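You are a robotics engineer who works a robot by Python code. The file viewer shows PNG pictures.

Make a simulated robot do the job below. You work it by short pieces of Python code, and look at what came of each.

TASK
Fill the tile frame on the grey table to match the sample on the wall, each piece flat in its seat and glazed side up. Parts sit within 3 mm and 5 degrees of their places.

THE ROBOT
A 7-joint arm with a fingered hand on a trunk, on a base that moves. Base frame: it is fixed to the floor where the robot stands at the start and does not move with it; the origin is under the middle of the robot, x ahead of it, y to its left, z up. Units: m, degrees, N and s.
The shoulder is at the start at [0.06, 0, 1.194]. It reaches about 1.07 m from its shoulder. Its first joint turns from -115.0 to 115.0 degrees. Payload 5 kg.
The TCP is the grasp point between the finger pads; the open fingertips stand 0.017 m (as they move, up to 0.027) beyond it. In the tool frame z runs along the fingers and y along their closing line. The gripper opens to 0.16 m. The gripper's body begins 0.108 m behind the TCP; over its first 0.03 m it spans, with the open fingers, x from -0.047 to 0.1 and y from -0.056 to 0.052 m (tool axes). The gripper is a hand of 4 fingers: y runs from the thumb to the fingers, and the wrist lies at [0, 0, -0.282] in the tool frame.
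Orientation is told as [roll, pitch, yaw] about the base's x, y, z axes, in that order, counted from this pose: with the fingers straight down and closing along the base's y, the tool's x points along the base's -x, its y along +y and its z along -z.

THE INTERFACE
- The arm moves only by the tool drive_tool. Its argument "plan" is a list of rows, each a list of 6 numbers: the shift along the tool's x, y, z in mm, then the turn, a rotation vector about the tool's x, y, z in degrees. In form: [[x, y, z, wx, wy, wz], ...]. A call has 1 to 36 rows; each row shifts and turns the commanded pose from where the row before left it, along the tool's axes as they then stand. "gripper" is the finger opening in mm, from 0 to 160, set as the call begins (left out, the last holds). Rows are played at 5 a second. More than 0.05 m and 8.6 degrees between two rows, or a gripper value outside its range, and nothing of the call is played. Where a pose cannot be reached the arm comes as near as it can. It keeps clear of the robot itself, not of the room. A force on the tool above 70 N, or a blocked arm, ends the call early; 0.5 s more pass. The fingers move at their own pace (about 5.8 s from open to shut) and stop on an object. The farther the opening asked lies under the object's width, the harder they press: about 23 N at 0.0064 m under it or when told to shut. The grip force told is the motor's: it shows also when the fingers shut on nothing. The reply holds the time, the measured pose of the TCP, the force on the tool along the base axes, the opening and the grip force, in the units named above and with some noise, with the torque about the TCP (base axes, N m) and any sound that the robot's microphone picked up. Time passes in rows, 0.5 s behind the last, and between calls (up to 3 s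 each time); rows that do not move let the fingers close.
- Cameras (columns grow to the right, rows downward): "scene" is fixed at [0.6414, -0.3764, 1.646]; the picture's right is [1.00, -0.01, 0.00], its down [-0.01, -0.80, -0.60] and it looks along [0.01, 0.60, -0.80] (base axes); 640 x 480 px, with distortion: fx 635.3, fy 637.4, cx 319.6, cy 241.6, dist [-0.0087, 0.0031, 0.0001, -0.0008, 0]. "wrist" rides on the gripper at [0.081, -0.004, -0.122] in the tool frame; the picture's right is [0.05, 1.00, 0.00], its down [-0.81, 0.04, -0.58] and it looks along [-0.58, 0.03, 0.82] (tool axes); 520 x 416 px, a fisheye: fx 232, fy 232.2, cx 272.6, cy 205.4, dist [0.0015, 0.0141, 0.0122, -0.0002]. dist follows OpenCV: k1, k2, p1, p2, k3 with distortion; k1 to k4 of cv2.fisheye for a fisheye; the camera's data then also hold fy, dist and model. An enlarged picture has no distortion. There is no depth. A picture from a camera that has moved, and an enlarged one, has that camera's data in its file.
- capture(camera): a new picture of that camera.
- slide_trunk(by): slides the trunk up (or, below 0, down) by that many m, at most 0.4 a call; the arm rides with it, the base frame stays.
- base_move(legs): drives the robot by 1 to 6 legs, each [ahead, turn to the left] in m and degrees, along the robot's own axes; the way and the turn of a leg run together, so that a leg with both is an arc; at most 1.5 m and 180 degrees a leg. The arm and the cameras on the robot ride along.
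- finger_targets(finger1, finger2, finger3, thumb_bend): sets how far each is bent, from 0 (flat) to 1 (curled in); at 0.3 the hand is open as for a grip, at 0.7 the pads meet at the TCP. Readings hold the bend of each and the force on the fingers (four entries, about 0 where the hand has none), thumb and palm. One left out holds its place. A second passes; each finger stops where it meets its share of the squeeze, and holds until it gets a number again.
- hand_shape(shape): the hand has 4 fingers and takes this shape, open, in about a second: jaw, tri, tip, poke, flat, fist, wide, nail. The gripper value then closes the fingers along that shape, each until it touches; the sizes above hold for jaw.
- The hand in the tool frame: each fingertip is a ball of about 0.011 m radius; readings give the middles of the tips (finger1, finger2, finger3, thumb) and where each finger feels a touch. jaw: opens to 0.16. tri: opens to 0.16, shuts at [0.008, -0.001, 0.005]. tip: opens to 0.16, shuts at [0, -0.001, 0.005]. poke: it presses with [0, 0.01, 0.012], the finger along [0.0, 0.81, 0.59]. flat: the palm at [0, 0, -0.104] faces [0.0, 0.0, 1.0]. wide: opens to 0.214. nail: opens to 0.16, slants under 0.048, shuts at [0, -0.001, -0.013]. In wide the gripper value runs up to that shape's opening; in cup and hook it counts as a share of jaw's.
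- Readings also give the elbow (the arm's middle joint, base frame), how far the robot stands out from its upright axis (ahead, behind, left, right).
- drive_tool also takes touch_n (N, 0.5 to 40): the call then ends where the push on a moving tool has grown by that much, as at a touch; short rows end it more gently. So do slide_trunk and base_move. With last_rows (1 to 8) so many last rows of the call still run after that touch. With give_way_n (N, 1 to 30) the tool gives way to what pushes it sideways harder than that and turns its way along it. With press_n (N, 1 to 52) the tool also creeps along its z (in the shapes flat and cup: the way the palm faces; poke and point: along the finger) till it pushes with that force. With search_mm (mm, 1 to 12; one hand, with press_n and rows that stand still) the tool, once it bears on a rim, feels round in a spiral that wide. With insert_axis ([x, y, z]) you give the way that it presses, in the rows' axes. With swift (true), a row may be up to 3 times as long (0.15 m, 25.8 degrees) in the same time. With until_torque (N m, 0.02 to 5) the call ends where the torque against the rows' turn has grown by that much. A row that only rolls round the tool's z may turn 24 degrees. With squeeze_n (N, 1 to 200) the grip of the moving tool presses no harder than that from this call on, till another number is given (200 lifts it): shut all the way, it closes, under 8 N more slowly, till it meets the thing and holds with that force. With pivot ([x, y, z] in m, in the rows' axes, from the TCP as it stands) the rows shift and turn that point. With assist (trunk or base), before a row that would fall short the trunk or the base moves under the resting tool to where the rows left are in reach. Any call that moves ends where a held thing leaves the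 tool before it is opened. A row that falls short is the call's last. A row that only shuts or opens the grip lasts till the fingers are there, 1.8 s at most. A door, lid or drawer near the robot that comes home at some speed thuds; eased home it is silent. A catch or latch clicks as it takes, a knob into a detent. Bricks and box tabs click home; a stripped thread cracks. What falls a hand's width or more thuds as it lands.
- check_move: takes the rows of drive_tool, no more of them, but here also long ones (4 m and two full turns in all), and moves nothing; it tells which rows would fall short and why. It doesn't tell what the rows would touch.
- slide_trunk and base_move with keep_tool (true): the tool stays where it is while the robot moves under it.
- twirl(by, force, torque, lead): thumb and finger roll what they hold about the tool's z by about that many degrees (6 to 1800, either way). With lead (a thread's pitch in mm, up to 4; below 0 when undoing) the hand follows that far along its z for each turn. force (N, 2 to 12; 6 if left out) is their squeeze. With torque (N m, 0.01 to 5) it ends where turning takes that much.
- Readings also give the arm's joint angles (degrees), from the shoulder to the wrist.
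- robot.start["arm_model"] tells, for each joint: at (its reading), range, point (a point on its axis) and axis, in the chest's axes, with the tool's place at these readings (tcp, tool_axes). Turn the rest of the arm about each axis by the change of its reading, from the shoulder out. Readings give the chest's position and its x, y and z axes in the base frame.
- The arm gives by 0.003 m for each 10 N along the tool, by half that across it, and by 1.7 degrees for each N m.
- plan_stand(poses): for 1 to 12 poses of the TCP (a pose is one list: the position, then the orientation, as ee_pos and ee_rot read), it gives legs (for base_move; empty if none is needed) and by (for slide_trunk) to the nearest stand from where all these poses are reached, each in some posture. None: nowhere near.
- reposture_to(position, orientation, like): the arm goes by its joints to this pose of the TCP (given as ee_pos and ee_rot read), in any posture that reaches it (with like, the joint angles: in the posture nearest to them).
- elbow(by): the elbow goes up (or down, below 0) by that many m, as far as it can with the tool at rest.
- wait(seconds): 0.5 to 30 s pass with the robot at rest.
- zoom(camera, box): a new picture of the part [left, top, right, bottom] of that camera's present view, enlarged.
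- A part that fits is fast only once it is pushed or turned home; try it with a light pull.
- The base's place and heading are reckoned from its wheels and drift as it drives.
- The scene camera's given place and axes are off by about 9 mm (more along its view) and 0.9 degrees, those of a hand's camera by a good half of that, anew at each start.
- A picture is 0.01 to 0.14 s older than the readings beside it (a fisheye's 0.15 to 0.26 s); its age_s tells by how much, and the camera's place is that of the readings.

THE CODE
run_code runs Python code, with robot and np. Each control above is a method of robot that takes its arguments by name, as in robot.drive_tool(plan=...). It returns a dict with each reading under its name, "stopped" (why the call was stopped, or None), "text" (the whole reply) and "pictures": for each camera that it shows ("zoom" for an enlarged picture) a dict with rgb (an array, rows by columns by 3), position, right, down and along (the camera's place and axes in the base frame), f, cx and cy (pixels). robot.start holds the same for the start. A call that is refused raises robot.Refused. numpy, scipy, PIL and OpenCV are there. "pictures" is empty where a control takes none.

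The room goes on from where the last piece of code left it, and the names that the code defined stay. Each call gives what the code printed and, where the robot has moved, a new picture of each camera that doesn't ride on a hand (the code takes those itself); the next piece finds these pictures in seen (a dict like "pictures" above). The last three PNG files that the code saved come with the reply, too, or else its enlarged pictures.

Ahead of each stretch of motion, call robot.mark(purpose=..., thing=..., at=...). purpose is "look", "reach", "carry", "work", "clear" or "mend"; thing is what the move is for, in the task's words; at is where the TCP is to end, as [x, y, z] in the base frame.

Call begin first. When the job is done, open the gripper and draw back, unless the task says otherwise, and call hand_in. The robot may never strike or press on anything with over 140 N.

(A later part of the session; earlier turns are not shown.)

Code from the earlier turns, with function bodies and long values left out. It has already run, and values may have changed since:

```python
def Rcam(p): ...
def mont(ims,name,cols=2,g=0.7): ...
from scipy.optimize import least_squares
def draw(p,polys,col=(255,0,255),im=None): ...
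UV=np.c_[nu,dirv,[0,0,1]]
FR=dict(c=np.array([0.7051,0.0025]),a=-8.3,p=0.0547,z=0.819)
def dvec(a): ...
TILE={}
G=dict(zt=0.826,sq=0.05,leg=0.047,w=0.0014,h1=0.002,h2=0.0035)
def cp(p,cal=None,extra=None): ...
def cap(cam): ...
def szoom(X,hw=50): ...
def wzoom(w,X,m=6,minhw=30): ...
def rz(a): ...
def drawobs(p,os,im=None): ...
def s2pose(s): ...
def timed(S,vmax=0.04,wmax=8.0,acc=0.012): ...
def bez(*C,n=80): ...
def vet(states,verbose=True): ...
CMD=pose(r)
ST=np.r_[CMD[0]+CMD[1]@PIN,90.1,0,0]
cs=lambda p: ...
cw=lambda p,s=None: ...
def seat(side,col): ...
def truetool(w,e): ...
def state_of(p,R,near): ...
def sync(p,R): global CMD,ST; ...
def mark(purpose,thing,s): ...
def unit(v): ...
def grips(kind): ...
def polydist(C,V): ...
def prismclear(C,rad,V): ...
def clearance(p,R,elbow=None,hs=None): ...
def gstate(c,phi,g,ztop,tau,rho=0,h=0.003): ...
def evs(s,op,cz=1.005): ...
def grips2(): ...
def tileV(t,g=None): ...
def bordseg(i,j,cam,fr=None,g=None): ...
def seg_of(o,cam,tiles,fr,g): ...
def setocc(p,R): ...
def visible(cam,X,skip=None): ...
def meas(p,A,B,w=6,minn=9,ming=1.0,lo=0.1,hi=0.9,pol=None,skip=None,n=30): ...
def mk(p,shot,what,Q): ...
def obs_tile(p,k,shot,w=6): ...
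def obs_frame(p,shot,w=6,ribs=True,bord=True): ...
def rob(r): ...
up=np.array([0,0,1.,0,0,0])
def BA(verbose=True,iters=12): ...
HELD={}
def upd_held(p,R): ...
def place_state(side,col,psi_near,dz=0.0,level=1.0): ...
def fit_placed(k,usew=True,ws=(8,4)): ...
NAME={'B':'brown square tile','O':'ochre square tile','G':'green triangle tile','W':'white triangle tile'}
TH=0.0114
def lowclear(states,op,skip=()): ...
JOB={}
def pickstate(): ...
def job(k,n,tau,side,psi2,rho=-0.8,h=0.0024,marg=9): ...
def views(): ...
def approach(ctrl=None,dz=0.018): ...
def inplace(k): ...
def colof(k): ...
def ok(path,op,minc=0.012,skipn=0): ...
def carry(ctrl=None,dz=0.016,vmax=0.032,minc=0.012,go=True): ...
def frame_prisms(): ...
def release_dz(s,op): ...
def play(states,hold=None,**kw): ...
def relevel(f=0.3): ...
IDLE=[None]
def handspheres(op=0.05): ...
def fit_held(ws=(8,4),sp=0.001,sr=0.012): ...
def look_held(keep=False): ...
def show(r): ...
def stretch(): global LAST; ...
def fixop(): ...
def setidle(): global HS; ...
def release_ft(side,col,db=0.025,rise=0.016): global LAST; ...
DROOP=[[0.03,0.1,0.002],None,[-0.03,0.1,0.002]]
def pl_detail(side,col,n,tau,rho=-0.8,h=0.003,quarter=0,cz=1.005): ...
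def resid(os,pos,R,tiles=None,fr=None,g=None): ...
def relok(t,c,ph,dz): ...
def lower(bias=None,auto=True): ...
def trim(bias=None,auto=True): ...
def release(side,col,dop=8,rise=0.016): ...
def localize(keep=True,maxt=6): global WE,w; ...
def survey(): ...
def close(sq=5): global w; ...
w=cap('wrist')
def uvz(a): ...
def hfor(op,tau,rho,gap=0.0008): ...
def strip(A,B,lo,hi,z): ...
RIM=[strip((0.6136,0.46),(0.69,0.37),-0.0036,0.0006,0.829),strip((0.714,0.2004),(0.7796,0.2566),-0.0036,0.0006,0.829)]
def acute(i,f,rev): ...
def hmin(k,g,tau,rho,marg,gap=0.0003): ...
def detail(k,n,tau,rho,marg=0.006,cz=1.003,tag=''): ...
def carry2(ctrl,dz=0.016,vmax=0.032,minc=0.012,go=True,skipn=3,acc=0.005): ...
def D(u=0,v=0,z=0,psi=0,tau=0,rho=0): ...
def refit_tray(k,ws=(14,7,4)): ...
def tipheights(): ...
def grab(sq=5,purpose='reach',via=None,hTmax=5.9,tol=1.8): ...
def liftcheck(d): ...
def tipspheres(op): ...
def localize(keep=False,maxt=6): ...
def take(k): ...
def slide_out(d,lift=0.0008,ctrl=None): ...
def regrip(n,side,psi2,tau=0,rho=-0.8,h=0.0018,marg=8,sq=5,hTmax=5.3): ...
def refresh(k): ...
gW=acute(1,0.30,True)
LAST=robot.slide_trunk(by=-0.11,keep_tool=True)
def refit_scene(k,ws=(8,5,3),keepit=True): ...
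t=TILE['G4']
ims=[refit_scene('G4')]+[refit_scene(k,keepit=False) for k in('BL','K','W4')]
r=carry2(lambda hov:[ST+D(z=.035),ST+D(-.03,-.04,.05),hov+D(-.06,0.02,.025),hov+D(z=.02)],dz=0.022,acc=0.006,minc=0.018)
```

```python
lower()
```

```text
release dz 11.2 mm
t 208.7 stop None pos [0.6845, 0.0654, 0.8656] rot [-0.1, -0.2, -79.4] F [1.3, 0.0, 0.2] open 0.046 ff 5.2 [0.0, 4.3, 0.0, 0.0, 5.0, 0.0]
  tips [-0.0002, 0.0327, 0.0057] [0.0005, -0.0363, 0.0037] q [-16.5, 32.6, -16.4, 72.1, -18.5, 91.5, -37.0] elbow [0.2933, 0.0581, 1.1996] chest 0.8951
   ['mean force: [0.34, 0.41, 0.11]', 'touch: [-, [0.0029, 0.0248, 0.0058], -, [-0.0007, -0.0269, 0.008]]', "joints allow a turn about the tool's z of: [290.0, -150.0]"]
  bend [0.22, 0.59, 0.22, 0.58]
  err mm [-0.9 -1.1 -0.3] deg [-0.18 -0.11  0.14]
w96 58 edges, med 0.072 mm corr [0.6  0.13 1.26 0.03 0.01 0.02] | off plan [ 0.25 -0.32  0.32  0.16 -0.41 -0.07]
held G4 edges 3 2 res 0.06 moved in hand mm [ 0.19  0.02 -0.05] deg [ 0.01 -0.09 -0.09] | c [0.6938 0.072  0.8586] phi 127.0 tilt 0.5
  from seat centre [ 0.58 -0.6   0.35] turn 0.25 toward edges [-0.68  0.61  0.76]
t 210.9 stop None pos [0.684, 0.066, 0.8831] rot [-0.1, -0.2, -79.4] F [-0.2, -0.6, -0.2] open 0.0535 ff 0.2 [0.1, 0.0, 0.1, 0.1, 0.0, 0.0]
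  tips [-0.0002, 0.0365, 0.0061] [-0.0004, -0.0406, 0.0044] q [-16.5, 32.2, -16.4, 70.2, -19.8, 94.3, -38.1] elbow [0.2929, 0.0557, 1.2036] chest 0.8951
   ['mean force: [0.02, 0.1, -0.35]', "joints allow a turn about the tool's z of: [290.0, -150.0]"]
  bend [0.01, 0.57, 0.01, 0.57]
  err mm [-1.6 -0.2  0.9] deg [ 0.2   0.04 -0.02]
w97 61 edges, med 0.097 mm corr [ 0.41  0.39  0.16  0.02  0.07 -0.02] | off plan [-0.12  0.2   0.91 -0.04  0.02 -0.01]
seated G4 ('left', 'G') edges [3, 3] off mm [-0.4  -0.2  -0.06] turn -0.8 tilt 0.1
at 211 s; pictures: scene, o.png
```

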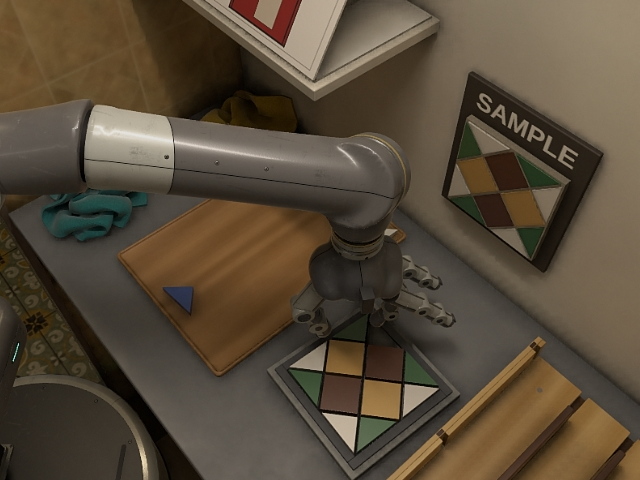

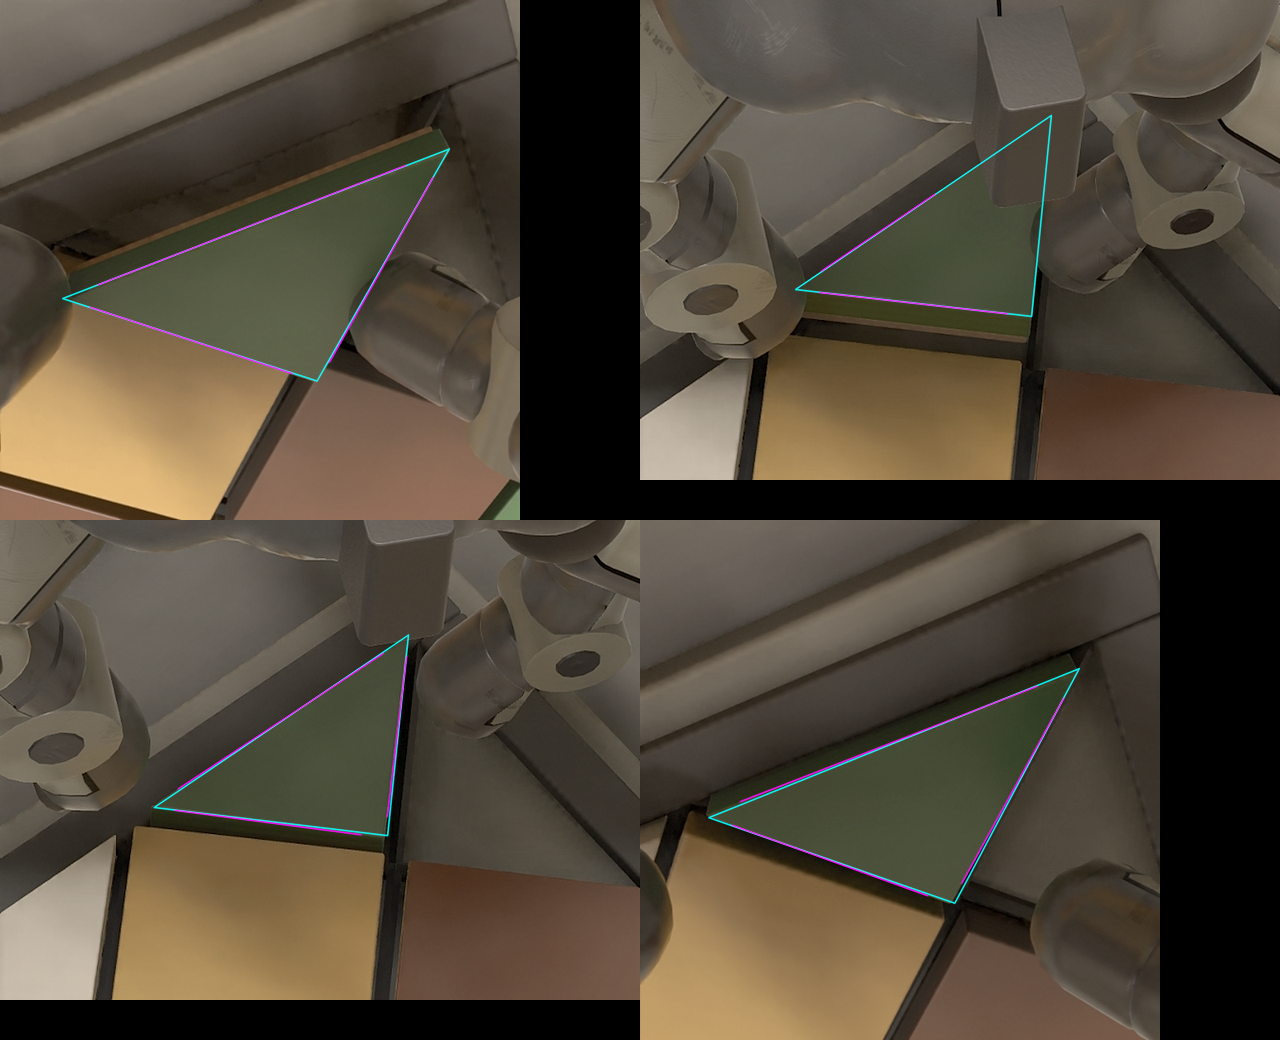

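```python
t=TILE['G4'];t['R']=rz(t['phi']);t['c'][2]=FR['z']+TH
for f in(0.2,0.25,0.3,0.35,0.4):
    for tau,rho in((32,-1),(33,-1),(33,-0.5),(33,-1.5)): detail('W4',acute(1,f,True),tau,rho,marg=0.006,cz=0.895,tag='f%.2f'%f)
for n in('a1r',gW,'w2','v'):
    for rho in(-0.8,-2.5): pl_detail('far','W',n,0,rho=rho,cz=0.895)
setidle()
```

```text
W4 f0.20 psi -104 tau 32 rho -1.0: {'wall': 42, 'shel': 22} j52,136 h 4.2 hF 4.9 hT 5.2 K(2.3,70.8)
W4 f0.20 psi -104 tau 33 rho -1.0: {'wall': 43, 'shel': 25} j51,138 h 4.2 hF 5.0 hT 5.2 K(2.2,69.4)
W4 f0.20 psi -104 tau 33 rho -0.5: {'wall': 43, 'shel': 25} j50,138 h 4.2 hF 4.6 hT 5.6 K(2.5,69.7)
W4 f0.20 psi -104 tau 33 rho -1.5: {'wall': 42, 'shel': 24} j52,137 h 4.5 hF 5.6 hT 5.2 K(2.1,69.4)
W4 f0.25 psi -106 tau 32 rho -1.0: {'wall': 39, 'shel': 20} j54,138 h 4.2 hF 5.0 hT 5.2 K(3.6,70.8)
W4 f0.25 psi -106 tau 33 rho -1.0: {'wall': 39, 'shel': 23} j53,140 h 4.2 hF 5.0 hT 5.2 K(3.5,69.4)
W4 f0.25 psi -106 tau 33 rho -0.5: {'wall': 40, 'shel': 24} j52,140 h 4.0 hF 4.4 hT 5.4 K(3.6,69.5)
W4 f0.25 psi -106 tau 33 rho -1.5: {'wall': 39, 'shel': 22} j54,139 h 4.5 hF 5.6 hT 5.2 K(3.4,69.4)
W4 f0.30 psi -108 tau 32 rho -1.0: {'wall': 36, 'shel': 18} j56,139 h 4.2 hF 5.0 hT 5.2 
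W4 f0.30 psi -108 tau 33 rho -1.0: {'wall': 36, 'shel': 21} j55,141 h 4.2 hF 5.0 hT 5.2 
W4 f0.30 psi -108 tau 33 rho -0.5: {'wall': 37, 'shel': 22} j54,142 h 3.8 hF 4.2 hT 5.2 
W4 f0.30 psi -108 tau 33 rho -1.5: {'wall': 36, 'shel': 20} j56,141 h 4.5 hF 5.6 hT 5.2 
W4 f0.35 psi -111 tau 32 rho -1.0: {'wall': 33, 'shel': 17, 'samp': 59} j58,141 h 4.2 hF 5.0 hT 5.2 
W4 f0.35 psi -111 tau 33 rho -1.0: {'wall': 33, 'shel': 19} j57,143 h 4.2 hF 5.0 hT 5.2 
W4 f0.35 psi -111 tau 33 rho -0.5: {'wall': 33, 'shel': 20} j56,143 h 3.8 hF 4.2 hT 5.2 
W4 f0.35 psi -111 tau 33 rho -1.5: {'wall': 33, 'shel': 19} j58,142 h 4.6 hF 5.7 hT 5.3 
W4 f0.40 psi -113 tau 32 rho -1.0: {'wall': 30, 'shel': 16, 'samp': 58} j60,143 h 4.2 hF 5.0 hT 5.2 
W4 f0.40 psi -113 tau 33 rho -1.0: {'wall': 30, 'shel': 18} j59,144 h 4.2 hF 5.0 hT 5.2 
W4 f0.40 psi -113 tau 33 rho -0.5: {'wall': 30, 'shel': 19} j58,145 h 3.8 hF 4.2 hT 5.2 
W4 f0.40 psi -113 tau 33 rho -1.5: {'wall': 30, 'shel': 18} j60,144 h 4.6 hF 5.7 hT 5.3 
far W a1r psi -27 tau 0: rack 27 / rack 27 / rack 7  q4 56 q6 100 q7 0 err 0.0001 dz 0.01025 (0.01025)
far W a1r psi -27 tau 0: rack 27 / rack 28 / rack 7  q4 58 q6 96 q7 2 err 0.0001 dz 0.0115 (0.0115)
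far W  psi -22 tau 0: rack 27 / rack 27 / rack 7  q4 56 q6 99 q7 -4 err 0.0001 dz 0.01025 (0.01025)
far W  psi -22 tau 0: rack 27 / rack 28 / rack 8  q4 58 q6 96 q7 -2 err 0.0001 dz 0.0115 (0.0115)
far W w2 psi 13 tau 0: shelf 64 / shelf 61 / shelf 64  q4 59 q6 98 q7 -38 err 0.0001 dz 0.01 (0.01)
far W w2 psi 13 tau 0: shelf 65 / shelf 62 / shelf 65  q4 62 q6 94 q7 -37 err 0.0000 dz 0.011 (0.011)
far W v psi 36 tau 0: shelf 72 / shelf 69 / shelf 72  q4 59 q6 98 q7 -62 err 0.0001 dz 0.01 (0.01)
far W v psi 36 tau 0: shelf 75 / shelf 73 / sample 70  q4 62 q6 94 q7 -61 err 0.0000 dz 0.011 (0.011)
at 211 s; pictures: none, as the robot has not moved
```

```python
gW=acute(1,0.29,True)
sW=job('W4',gW,33,'far',-27,rho=-1,h=0.0036,marg=6);JOB['psi']=-108;sW=pickstate()
hov=sW+up*0.016+D(tau=3.5)
path=timed(bez(ST,ST+D(-0.005,0.01,0.018,-25,10),hov+D(-0.14,-0.03,0.03,25,0),hov+D(-0.04,0,0.008,0,2),hov,n=160),vmax=0.035,acc=0.009)
print(np.c_[path[:,:3]@UV,path[:,3:]].round(3));print(ok(path,JOB['op']/1000,0.016))
```

```text
pick [   0.7278    0.243     0.8405 -108.4544   33.       -1.    ] op 52.7 clear {'W4': np.float64(2.5), 'K': np.float64(4.4)}
[[   0.563   -0.396    0.877    9.635   -0.01     0.096]
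 [   0.562   -0.394    0.879    6.776    1.127    0.089]
 [   0.562   -0.391    0.881    2.005    3.009    0.065]
 [   0.562   -0.387    0.883   -4.687    5.614    0.016]
 [   0.564   -0.381    0.885  -12.142    8.468   -0.05 ]
 [   0.566   -0.375    0.885  -19.616   11.278   -0.125]
 [   0.569   -0.369    0.886  -27.112   14.041   -0.204]
 [   0.572   -0.363    0.886  -34.63    16.754   -0.286]
 [   0.577   -0.356    0.885  -42.171   19.412   -0.37 ]
 [   0.582   -0.349    0.884  -49.736   22.009   -0.455]
 [   0.589   -0.342    0.883  -57.329   24.536   -0.539]
 [   0.597   -0.335    0.881  -64.951   26.982   -0.623]
 [   0.606   -0.327    0.879  -72.606   29.331   -0.705]
 [   0.618   -0.32     0.877  -80.299   31.557   -0.783]
 [   0.632   -0.312    0.874  -88.038   33.621   -0.858]
 [   0.65    -0.303    0.87   -95.837   35.442   -0.925]
 [   0.672   -0.296    0.865 -102.928   36.698   -0.976]
 [   0.693   -0.291    0.86  -107.119   36.973   -0.997]
 [   0.706   -0.29     0.857 -108.351   36.69    -1.   ]
 [   0.711   -0.29     0.857 -108.454   36.5     -1.   ]]
rows 20 clear {'wall': 38, 'shelf': 19, 'sample': 72, 'rack': 69} J6 37.0 94.0 J7 -33.0 147.0 | every row is in reach
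  tiles {}
True
at 211 s; pictures: scene
```

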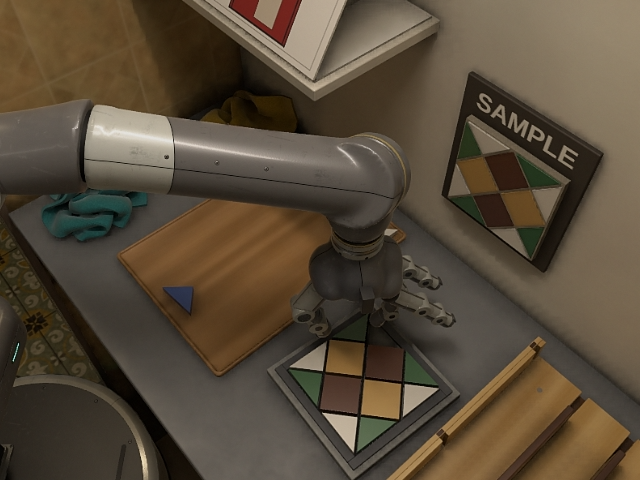

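```python
mark('reach',NAME['W'],sW);play(path,gripper=JOB['op']);setidle();refresh('W4');mont(views(),'o.png');print(ST,pickstate())
```

```text
t 215.4 stop None pos [0.7223, 0.2437, 0.8627] rot [0.8, 36.6, 162.1] F [-0.4, 1.0, -0.3] open 0.0528 ff 0.1 [0.0, 0.0, 0.1, 0.0, 0.0, 0.0]
  tips [-0.0002, 0.0365, 0.0061] [0.0, -0.0393, 0.0041] q [-65.0, 36.4, -50.4, 87.7, -10.0, 46.8, 122.1] elbow [0.1916, 0.2144, 1.1912] chest 0.8952
   ['mean force: [0.06, 0.18, -0.44]', "joints allow a turn about the tool's z of: [110.0, -320.0]"]
  bend [0.01, 0.57, 0.01, 0.57]
  err mm [-1.8 -0.1  0.8] deg [ 0.31 -0.21  0.08]
NO LANDMARKS
w98 0 edges, med 9.000 mm corr [ 0.41  0.39  0.16  0.02  0.07 -0.02] | off plan [-1.1  -0.18  1.48  0.16 -0.03  0.14]
W4 moved [0.2  2.25] 0.13 [2, 3]
w99 3 edges, med 0.052 mm corr [ 0.39 -0.02  0.74 -0.    0.01  0.  ] | off plan [ 0.4   0.05 -0.58 -0.02 -0.02  0.06]
[   0.7271    0.2429    0.8574 -108.3164   36.4471   -0.7987] [   0.728     0.2453    0.8405 -108.3253   33.       -1.    ]
at 215 s; pictures: scene, o2.png, o.png
```

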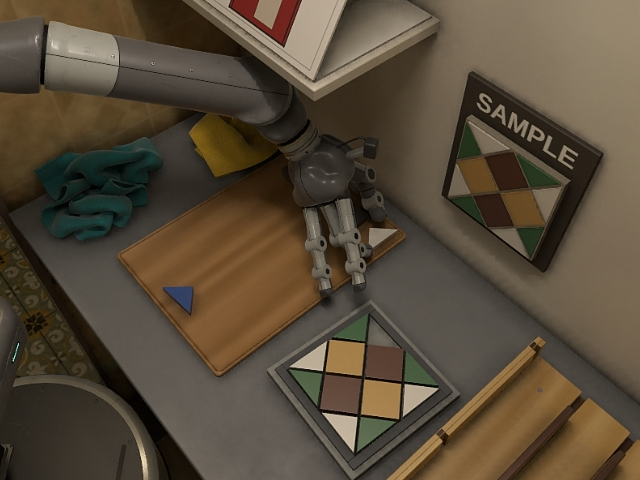

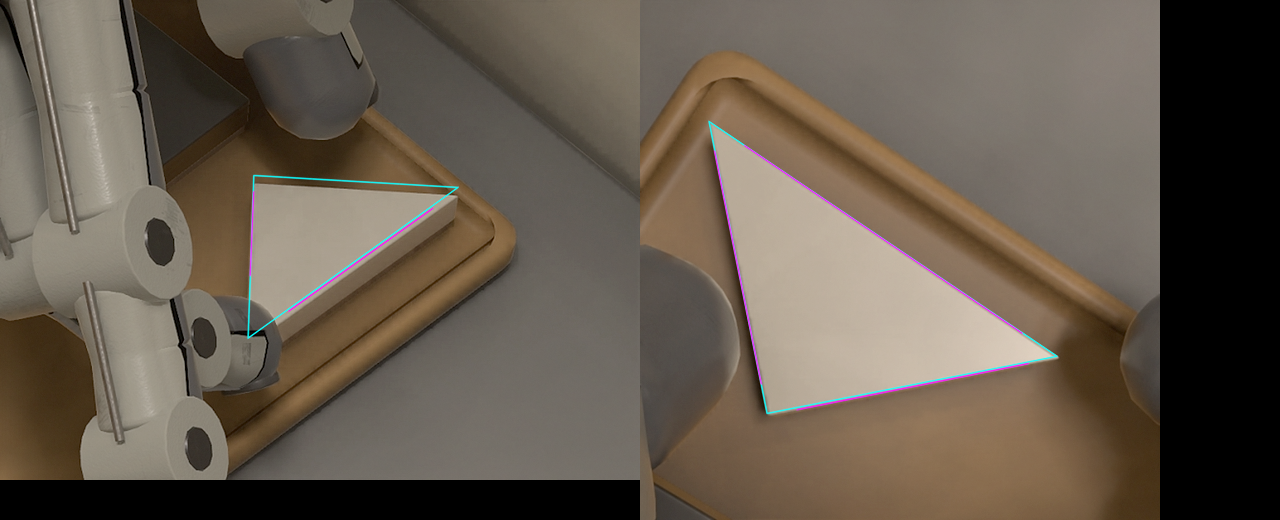

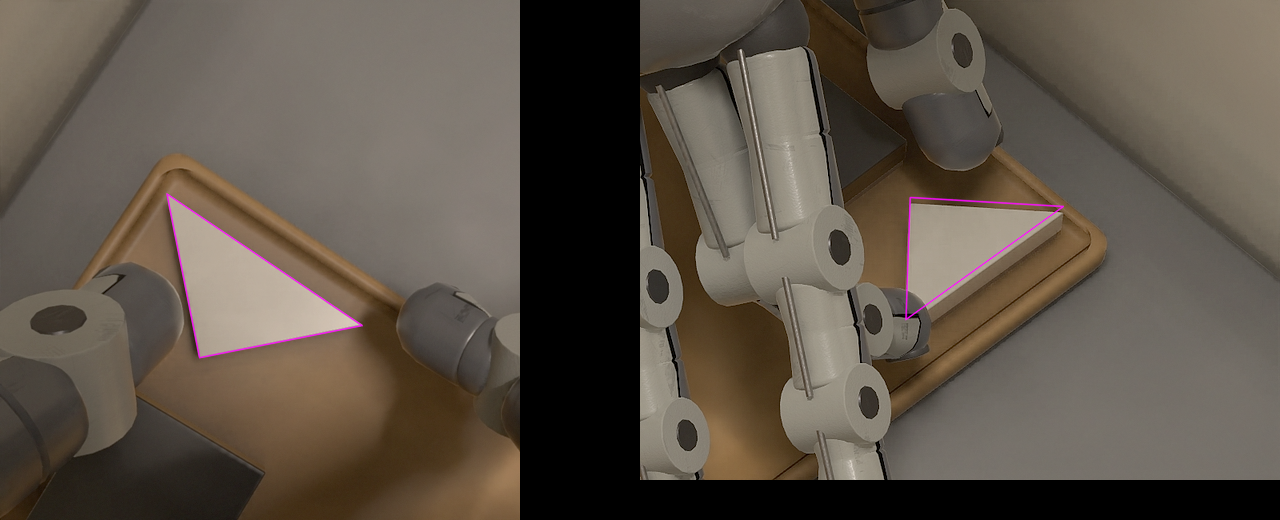

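```python
im=refit_scene('W4',(14,8,4,3));localize();localize();print(ST,pickstate());print({k:round(v*1000) for k,v in clearance(*CMD,np.array(LAST['elbow'])).items()})
print({k:round(v*1000) for k,v in clearance(*s2pose(pickstate()),np.array(LAST['elbow'])).items()})
zz=wzoom(w,tileV(TILE['W4']),m=50);mont([im,draw(cp(zz,None,WE),[tileV(TILE['W4']),tileV(TILE['K'])]+[np.array([R_[0]*(1-a)+R_[1]*a,R_[0]*(1-b)+R_[1]*b,R_[3]*(1-b)+R_[2]*b,R_[3]*(1-a)+R_[2]*a]) for R_,a,b in((RIM[0],.7,.83),(RIM[1],.4,.57))])],'o.png')
s=pickstate();p,R=s2pose(s);hs=tipspheres(0.0528);C=p+hs[:,:3]@R.T;T=hs[:,1]<0
print('rim',[round(prismclear(C,hs[:,3],V)*1000,1) for V in RIM],'floor F %.1f T %.1f'%tuple(((C[m,2]-hs[m,3]).min()-(G['zt']-TH))*1000 for m in(~T,T)),'tile F %.1f T %.1f'%tuple(prismclear(C[m],hs[m,3],tileV(TILE['W4']))*1000 for m in(~T,T)))
```

```text
W4 scene: moved [-0.15 -2.3 ] -0.16 3
w100 3 edges, med 0.031 mm corr [ 2.22 -0.43 -0.09  0.01  0.04  0.02] | off plan [-0.12 -1.92  0.92 -0.02  0.01 -0.03]
w101 3 edges, med 0.028 mm corr [ 2.22 -0.43 -0.09  0.01  0.04  0.02] | off plan [ 0. -0. -0.  0. -0. -0.]
[   0.7269    0.241     0.8584 -108.3344   36.459    -0.8296] [   0.7278    0.243     0.8405 -108.4891   33.       -1.    ]
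{'wall': 41, 'shelf': 20, 'sample': 73, 'rack': 201, 'teal': 208, 'yellow': 186, 'lwall': 82, 'yelflat': 168}
{'wall': 37, 'shelf': 24, 'sample': 63, 'rack': 200, 'teal': 210, 'yellow': 186, 'lwall': 82, 'yelflat': 164}
rim [np.float64(7.8), np.float64(0.4)] floor F 1.8 T -0.2 tile F 3.2 T 2.5
at 215 s; pictures: o.png
```

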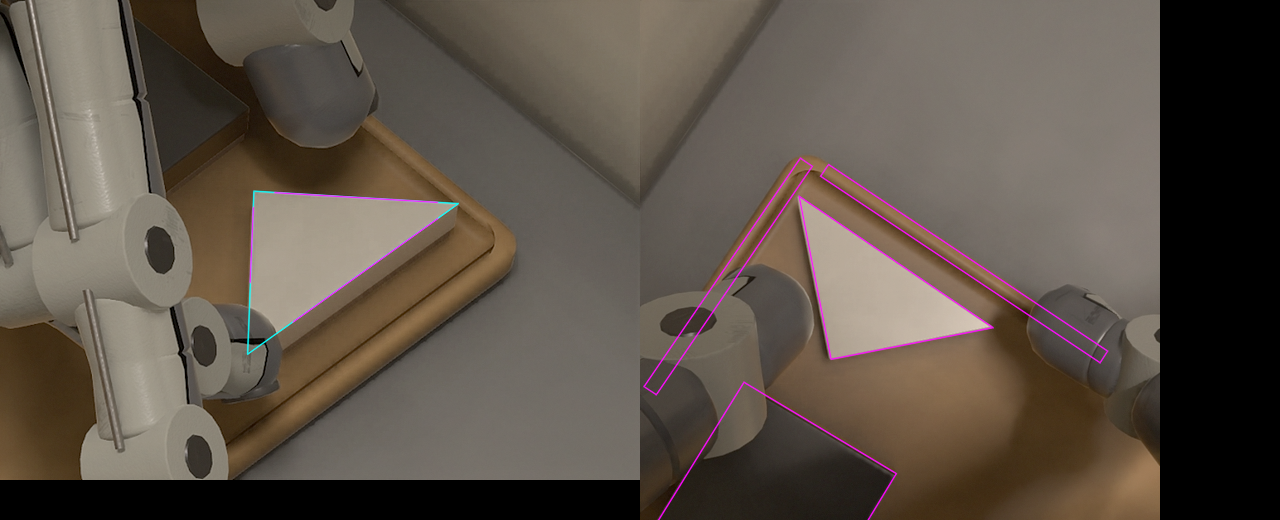

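```python
g=dict(gW);g['P']=gW['P']-dvec(gW['off'])*0.0005;JOB.update(g=g,h=0.0036)
s=pickstate();pp=timed(bez(ST,s+up*0.009+D(tau=2),s+up*0.003+D(tau=2),s),vmax=0.004,acc=0.002);vet(pp);print(lowclear(pp,0.0528))
r=grab(2.5,via=D(tau=1.5),hTmax=6.2);print(r,LAST['finger forces'],LAST['fingertips'])
```

```text
rows 7 clear {'wall': 36, 'shelf': 18, 'sample': 63} J6 54.0 55.0 J7 142.0 146.0 | every row is in reach
{'W4': np.float64(2.7), 'K': np.float64(4.3)}
t 217.4 stop None pos [0.7251, 0.2467, 0.845] rot [0.8, 33.1, 162.0] F [0.1, -0.5, 3.3] open 0.053 ff 0.0 [0.0, 0.1, 0.0, 0.1, 2.5, 0.0]
  tips [-0.0002, 0.0365, 0.0061] [0.0, -0.0393, 0.0041] q [-61.5, 37.5, -47.3, 85.4, -8.0, 49.5, 119.1] elbow [0.2065, 0.2123, 1.1861] chest 0.8953
   ['mean force: [-0.87, 0.44, 2.66]', 'touch: [-, -, -, [-0.0078, -0.0439, 0.0186]]', "joints allow a turn about the tool's z of: [110.0, -320.0]"]
  bend [0.01, 0.57, 0.01, 0.57]
  err mm [ 0.5  2.5 -1.1] deg [ 0.28 -0.2   0.05]
w102 3 edges, med 0.041 mm corr [ 0.89  0.45  0.62 -0.01  0.01  0.01] | off plan [0.43 1.99 0.03 0.14 0.08 0.36]
  at grasp, off [0.4 2.  0. ] hF,hT [np.float64(4.4), np.float64(5.3)]
  tile check 3 edges, max 0.11 mm
NOT CLOSED
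False [0.0, 0.1, 0.0, 0.1, 2.5, 0.0] [[0.0309, 0.1249, -0.0143], [-0.0002, 0.0365, 0.0061], [-0.0299, 0.125, -0.0152], [0.0, -0.0393, 0.0041]]
at 217 s; pictures: scene, o.png
```

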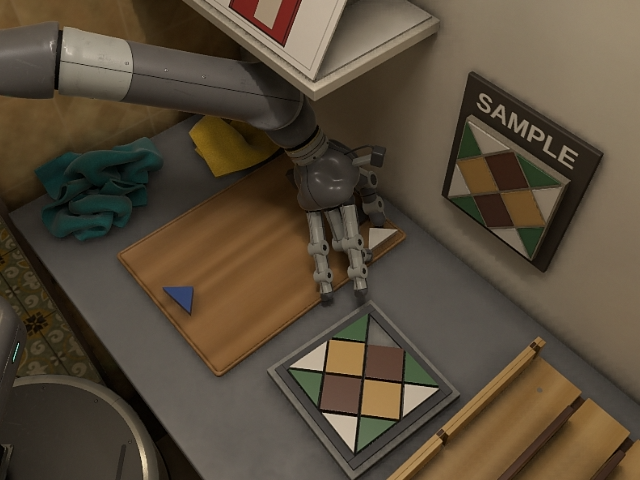

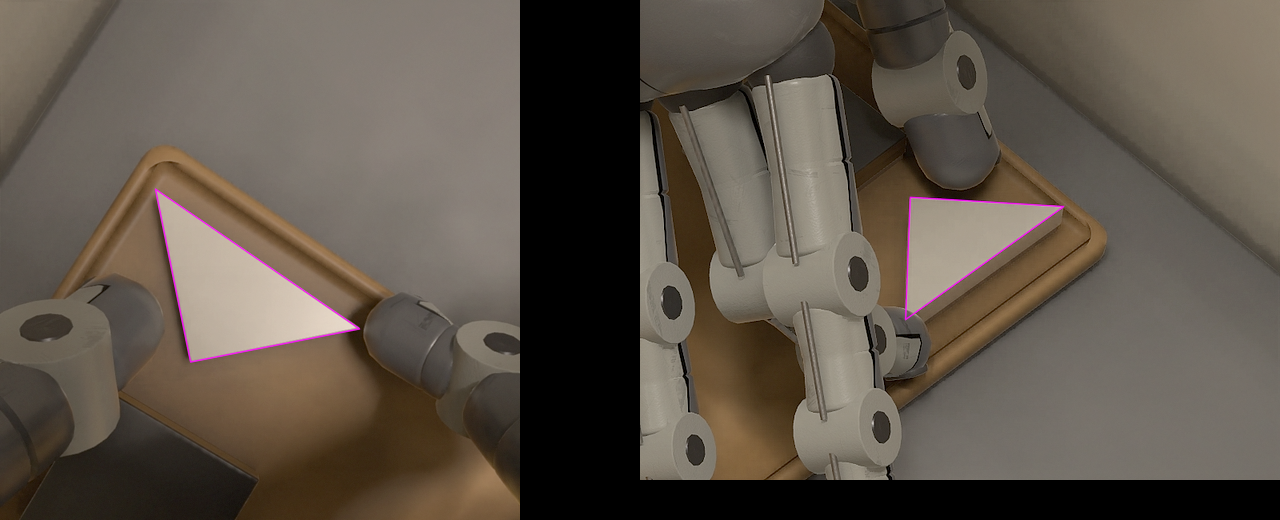

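```python
s=ST+np.r_[dvec(ST[3])*0.0018,0,0,0]+up*0.0006
mark('reach',NAME['W'],s);play([s],hold=4,gripper=0,squeeze_n=2.5)
if LAST['finger_force']<1.2: play([],hold=2)
setidle();k='W4';TILE[k]['unsure']=True;e=WE.copy();w=cap('wrist');w['extra']=e;sync(*truetool(w,e));setocc(*CMD);take(k);mont(fit_held((14,8,4)),'o1.png');print(ST,tipheights(),LAST['finger forces'],LAST['fingertips'])
```

```text
t 218.8 stop None pos [0.7239, 0.2435, 0.8461] rot [0.9, 33.1, 162.0] F [-0.9, 0.0, 1.0] open 0.0439 ff 2.5 [0.1, 1.6, 0.6, 0.1, 2.5, 0.0]
  tips [-0.0002, 0.0316, 0.0056] [-0.0003, -0.0357, 0.0044] q [-61.5, 37.4, -47.4, 85.6, -8.1, 49.5, 119.0] elbow [0.2093, 0.2102, 1.1868] chest 0.8952
   ['mean force: [-0.31, 0.43, 1.41]', 'touch: [-, [-0.002, 0.023, 0.0089], [-0.0383, 0.1138, -0.0019], [-0.003, -0.0308, 0.0119]]', "joints allow a turn about the tool's z of: [110.0, -320.0]"]
  bend [0.09, 0.59, 0.09, 0.59]
  err mm [-0.6 -0.9 -0.6] deg [-0.11  0.02 -0.14]
held W4 edges 3 3 res 0.14 moved in hand mm [ 0.5   0.92 -0.05] deg [-0.17  0.04  0.3 ] | c [0.7389 0.2489 0.8373] phi -50.3 tilt 0.1
[   0.728     0.2413    0.8391 -108.4035   33.0742   -0.7643] [np.float64(3.3), np.float64(3.4)] [0.1, 1.6, 0.6, 0.1, 2.5, 0.0] [[0.0303, 0.1157, -0.0079], [-0.0002, 0.0316, 0.0056], [-0.0301, 0.1162, -0.0079], [-0.0003, -0.0357, 0.0044]]
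at 219 s; pictures: scene, o1.png
```

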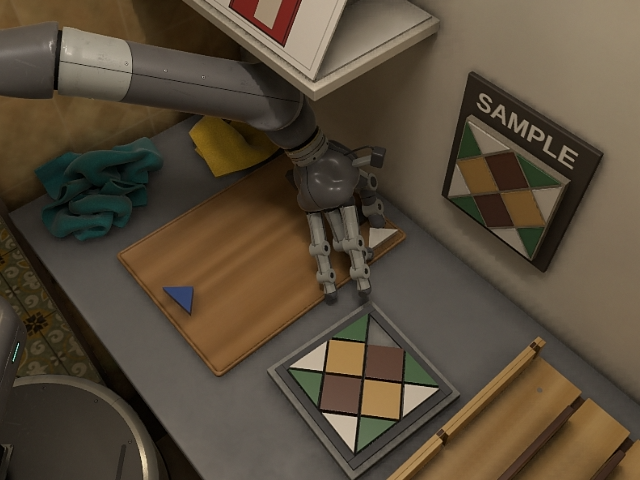

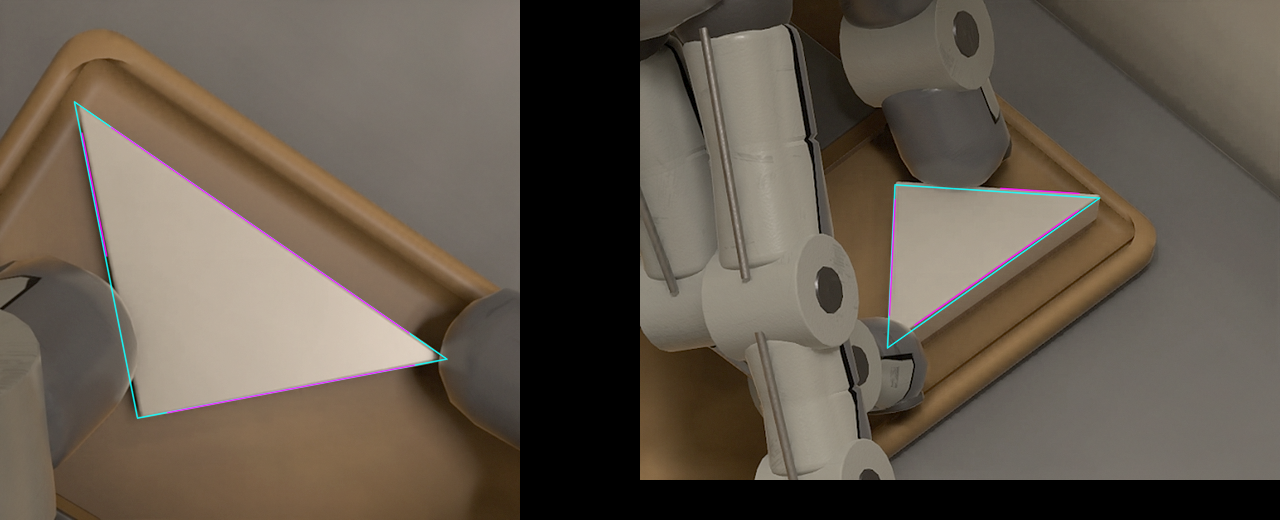

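```python
t=TILE['W4'];TILE['W4']=dict(kind='t',c=np.r_[t['c'][:2],G['zt']],phi=t['phi']);HELD.clear()
im=refit_scene('W4');localize();print(ST,tipheights());TILE['W4']['unsure']=True;take('W4');a=fit_held((6,4));mont([im]+a,'o.png')
uv0=ST[:3]@UV;print(uv0)
d=D(0.532-uv0[0],-0.228-uv0[1]);ctrl=[ST+D(-0.07,0.001,0.0006),ST+D(-0.10,0.004,0.0006)]
pp=timed(bez(ST,ST+up*0.0009,*ctrl,ST+d+up*0.0006),vmax=0.018,acc=0.004);print(np.c_[pp[:,:3]@UV].round(4));vet(pp);print(lowclear(bez(ST,ST+up*0.0009,*ctrl,ST+d+up*0.0006,n=60),LAST['opening']))
print((tileV(TILE['K'])@UV).round(3),(tileV(TILE['W4'])@UV).round(3),(RIM[1]@UV).round(3))
s=np.r_[(ST+d)[:2],G['zt']+.002,-114,0,-1];print(evs(s,0.056,0.895)[:4])
```

```text
W4 scene: moved [0.29 1.33] -0.2 3
w103 3 edges, med 0.061 mm corr [-0.58  0.61 -0.28 -0.01 -0.01  0.02] | off plan [ 0.32  1.55  0.84 -0.01 -0.    0.03]
[   0.7283    0.2428    0.8399 -108.4086   33.0737   -0.7377] [np.float64(4.1), np.float64(4.2)]
held W4 edges 3 3 res 0.03 moved in hand mm [-0.02  0.04  0.03] deg [ 0.06 -0.01 -0.16] | c [0.7392 0.2502 0.8369] phi -50.3 tilt 0.0
[ 0.7108 -0.2901  0.8399]
[[ 0.7089 -0.2901  0.8401]
 [ 0.7034 -0.2899  0.8403]
 [ 0.6941 -0.2896  0.8404]
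 [ 0.6811 -0.2889  0.8405]
 [ 0.6644 -0.2873  0.8405]
 [ 0.6479 -0.2847  0.8406]
 [ 0.6315 -0.281   0.8405]
 [ 0.6155 -0.2761  0.8405]
 [ 0.6    -0.2698  0.8405]
 [ 0.585  -0.2624  0.8405]
 [ 0.5705 -0.2541  0.8405]
 [ 0.5563 -0.2451  0.8405]
 [ 0.5456 -0.2378  0.8405]
 [ 0.538  -0.2324  0.8405]
 [ 0.5335 -0.2291  0.8405]
 [ 0.532  -0.228   0.8405]]
rows 16 clear {'wall': 39, 'shelf': 23, 'sample': 65} J6 47.0 54.0 J7 142.0 158.0 | every row is in reach
{'K': np.float64(2.3)}
[[ 0.689 -0.203  0.837]
 [ 0.691 -0.253  0.837]
 [ 0.74  -0.251  0.837]
 [ 0.739 -0.202  0.837]] [[ 0.724 -0.27   0.837]
 [ 0.691 -0.302  0.837]
 [ 0.757 -0.303  0.837]] [[ 0.422 -0.316  0.829]
 [ 1.009 -0.317  0.829]
 [ 1.009 -0.313  0.829]
 [ 0.422 -0.312  0.829]]
(array([-22.2466,  17.0058,  -3.    ,  97.4252, -21.9898,  78.309 , 111.1444]), np.float64(1.4920949373609105e-05), 'shelf', np.float64(0.02464692590293579))
at 219 s; pictures: scene, o.png
```

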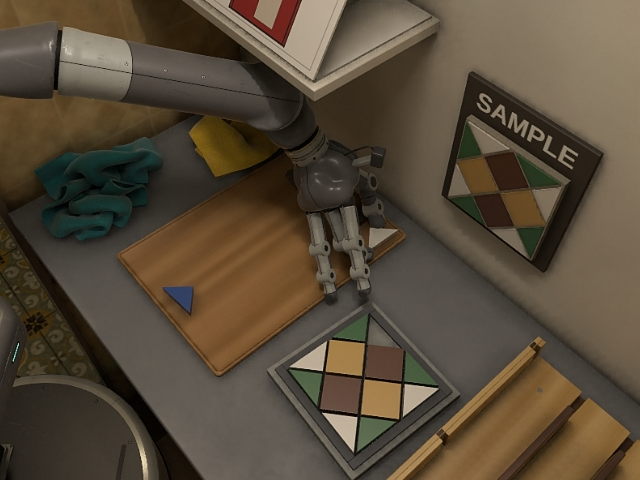

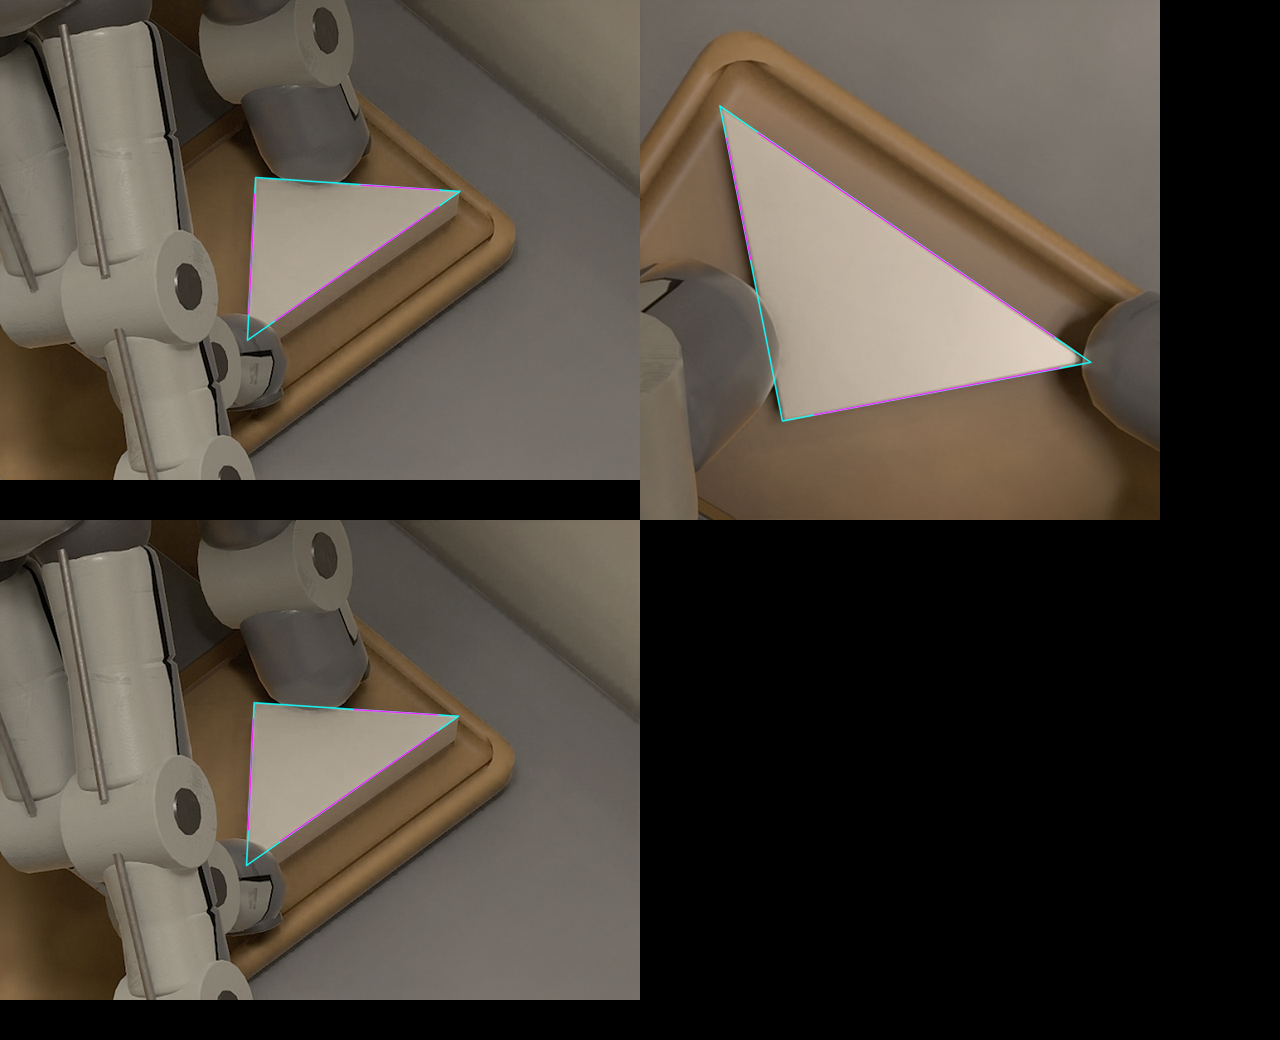

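```python
ctrl=[ST+D(-0.08,-0.0005,0.0007),ST+D(-0.125,-0.003,0.0007)]
bb=bez(ST,ST+up*0.001,*ctrl,ST+d+up*0.0007,n=60);print(lowclear(bb,LAST['opening']))
hs=tipspheres(LAST['opening']);m=np.abs(hs[:,1])<0.06
print('rim',min(prismclear(s2pose(s)[0]+hs[m,:3]@s2pose(s)[1].T,hs[m,3],RIM[1]) for s in bb))
if min(lowclear(bb,LAST['opening']).values(),default=9)>3:
    r=slide_out(d,lift=0.0007,ctrl=ctrl);print(r,ST,tipheights(),LAST['finger forces'],LAST['opening'])
```

```text
{'K': np.float64(4.1)}
rim 0.0008328169594931177
rows 16 clear {'wall': 39, 'shelf': 23, 'sample': 65} J6 46.0 54.0 J7 142.0 157.0 | every row is in reach
{'K': np.float64(4.3)}
t 222.5 stop None pos [0.5461, 0.1758, 0.8483] rot [1.0, 33.0, 162.0] F [-0.5, 0.4, 1.0] open 0.0424 ff 2.3 [0.0, 1.6, 0.1, 0.0, 1.7, 0.0]
  tips [0.0, 0.0314, 0.0055] [-0.0003, -0.0357, 0.0044] q [-103.1, 13.8, -76.0, 121.1, -30.5, 40.5, 142.4] elbow [0.0693, 0.1078, 1.2694] chest 0.8951
   ['mean force: [0.25, 0.25, 0.25]', 'touch: [-, [-0.0019, 0.0227, 0.0093], -, [-0.0023, -0.0261, 0.0116]]', "joints allow a turn about the tool's z of: [140.0, -320.0]"]
  bend [0.13, 0.6, 0.12, 0.59]
  err mm [-2.7  1.6  2.1] deg [-0.07  0.1  -0.14]
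NO LANDMARKS
w104 0 edges, med 9.000 mm corr [-0.58  0.61 -0.28 -0.01 -0.01  0.02] | off plan [-1.88  4.86  3.21 -0.07 -0.   -0.07]
held W4 edges 3 0 res 0.09 moved in hand mm [ 0.05 -0.2   0.77] deg [-0.44 -0.03  0.66] | c [0.5618 0.1858 0.8402] phi -51.2 tilt 0.1
True [   0.5503    0.1784    0.8438 -108.48     33.0691   -0.8055] [np.float64(8.3), np.float64(8.1)] [0.0, 1.6, 0.1, 0.0, 1.7, 0.0] 0.04429999999999999
at 223 s; pictures: scene, o.png
```

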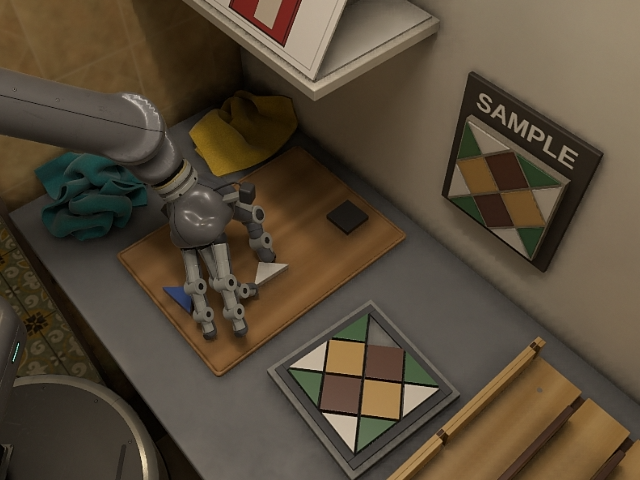

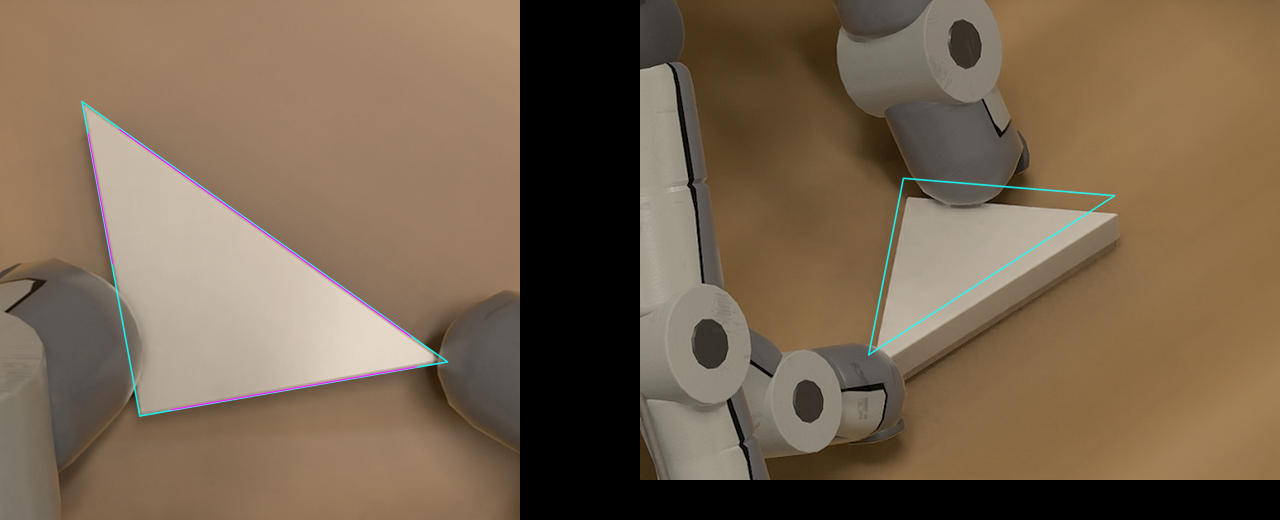

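```python
t=TILE['W4'];TILE['W4']=dict(kind='t',c=np.r_[t['c'][0]+0.0005,t['c'][1]-0.002,G['zt']+0.0007],phi=t['phi']);HELD.clear()
ims=[refit_scene('W4',(16,8,4,3))]+[refit_scene(k,keepit=False) for k in('BL','K')];localize();localize();print(ST,tipheights(),TILE['W4']);mont(ims+views()[:1],'o.png')
s=job('W4','a1r',0,'far',-27,rho=-1.0,h=0.0026,marg=10);JOB['psi']=-110;s=pickstate();print(s);mid=(ST+s)/2;mid[2]=ST[2]+0.002
pp=np.vstack([ST,timed(bez(ST,mid,s),vmax=0.025,wmax=5,acc=0.008)]);vet(pp);IDLE[0]=None;print(lowclear(pp,0.058))
```

```text
W4 scene: moved [ 0.21 -0.54] -0.24 3
BL scene: moved [-0.32  0.21] 0.43 3
K scene: moved [-0.14  0.02] -0.06 4
w105 3 edges, med 0.064 mm corr [ 1.65 -0.7   0.81  0.01  0.03  0.02] | off plan [ 0.6  -2.66 -1.04 -0.    0.02 -0.04]
w106 3 edges, med 0.060 mm corr [ 1.65 -0.7   0.8   0.01  0.03  0.02] | off plan [ 0.    0.    0.01  0.   -0.    0.  ]
[   0.5509    0.1757    0.8428 -108.4843   33.089    -0.8443] [np.float64(7.3), np.float64(7.0)] {'kind': 't', 'c': array([0.5625, 0.1832, 0.8376]), 'phi': np.float64(-51.42119966303736)}
pick [   0.5536    0.1766    0.8395 -115.6519    0.       -1.    ] op 58.4 clear {'W4': np.float64(3.7)}
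[   0.5536    0.1766    0.8395 -115.6519    0.       -1.    ]
rows 11 clear {'shelf': 22} J6 48.0 79.0 J7 113.0 157.0 | every row is in reach
{'W4': np.float64(3.6)}
at 223 s; pictures: scene, o.png
```

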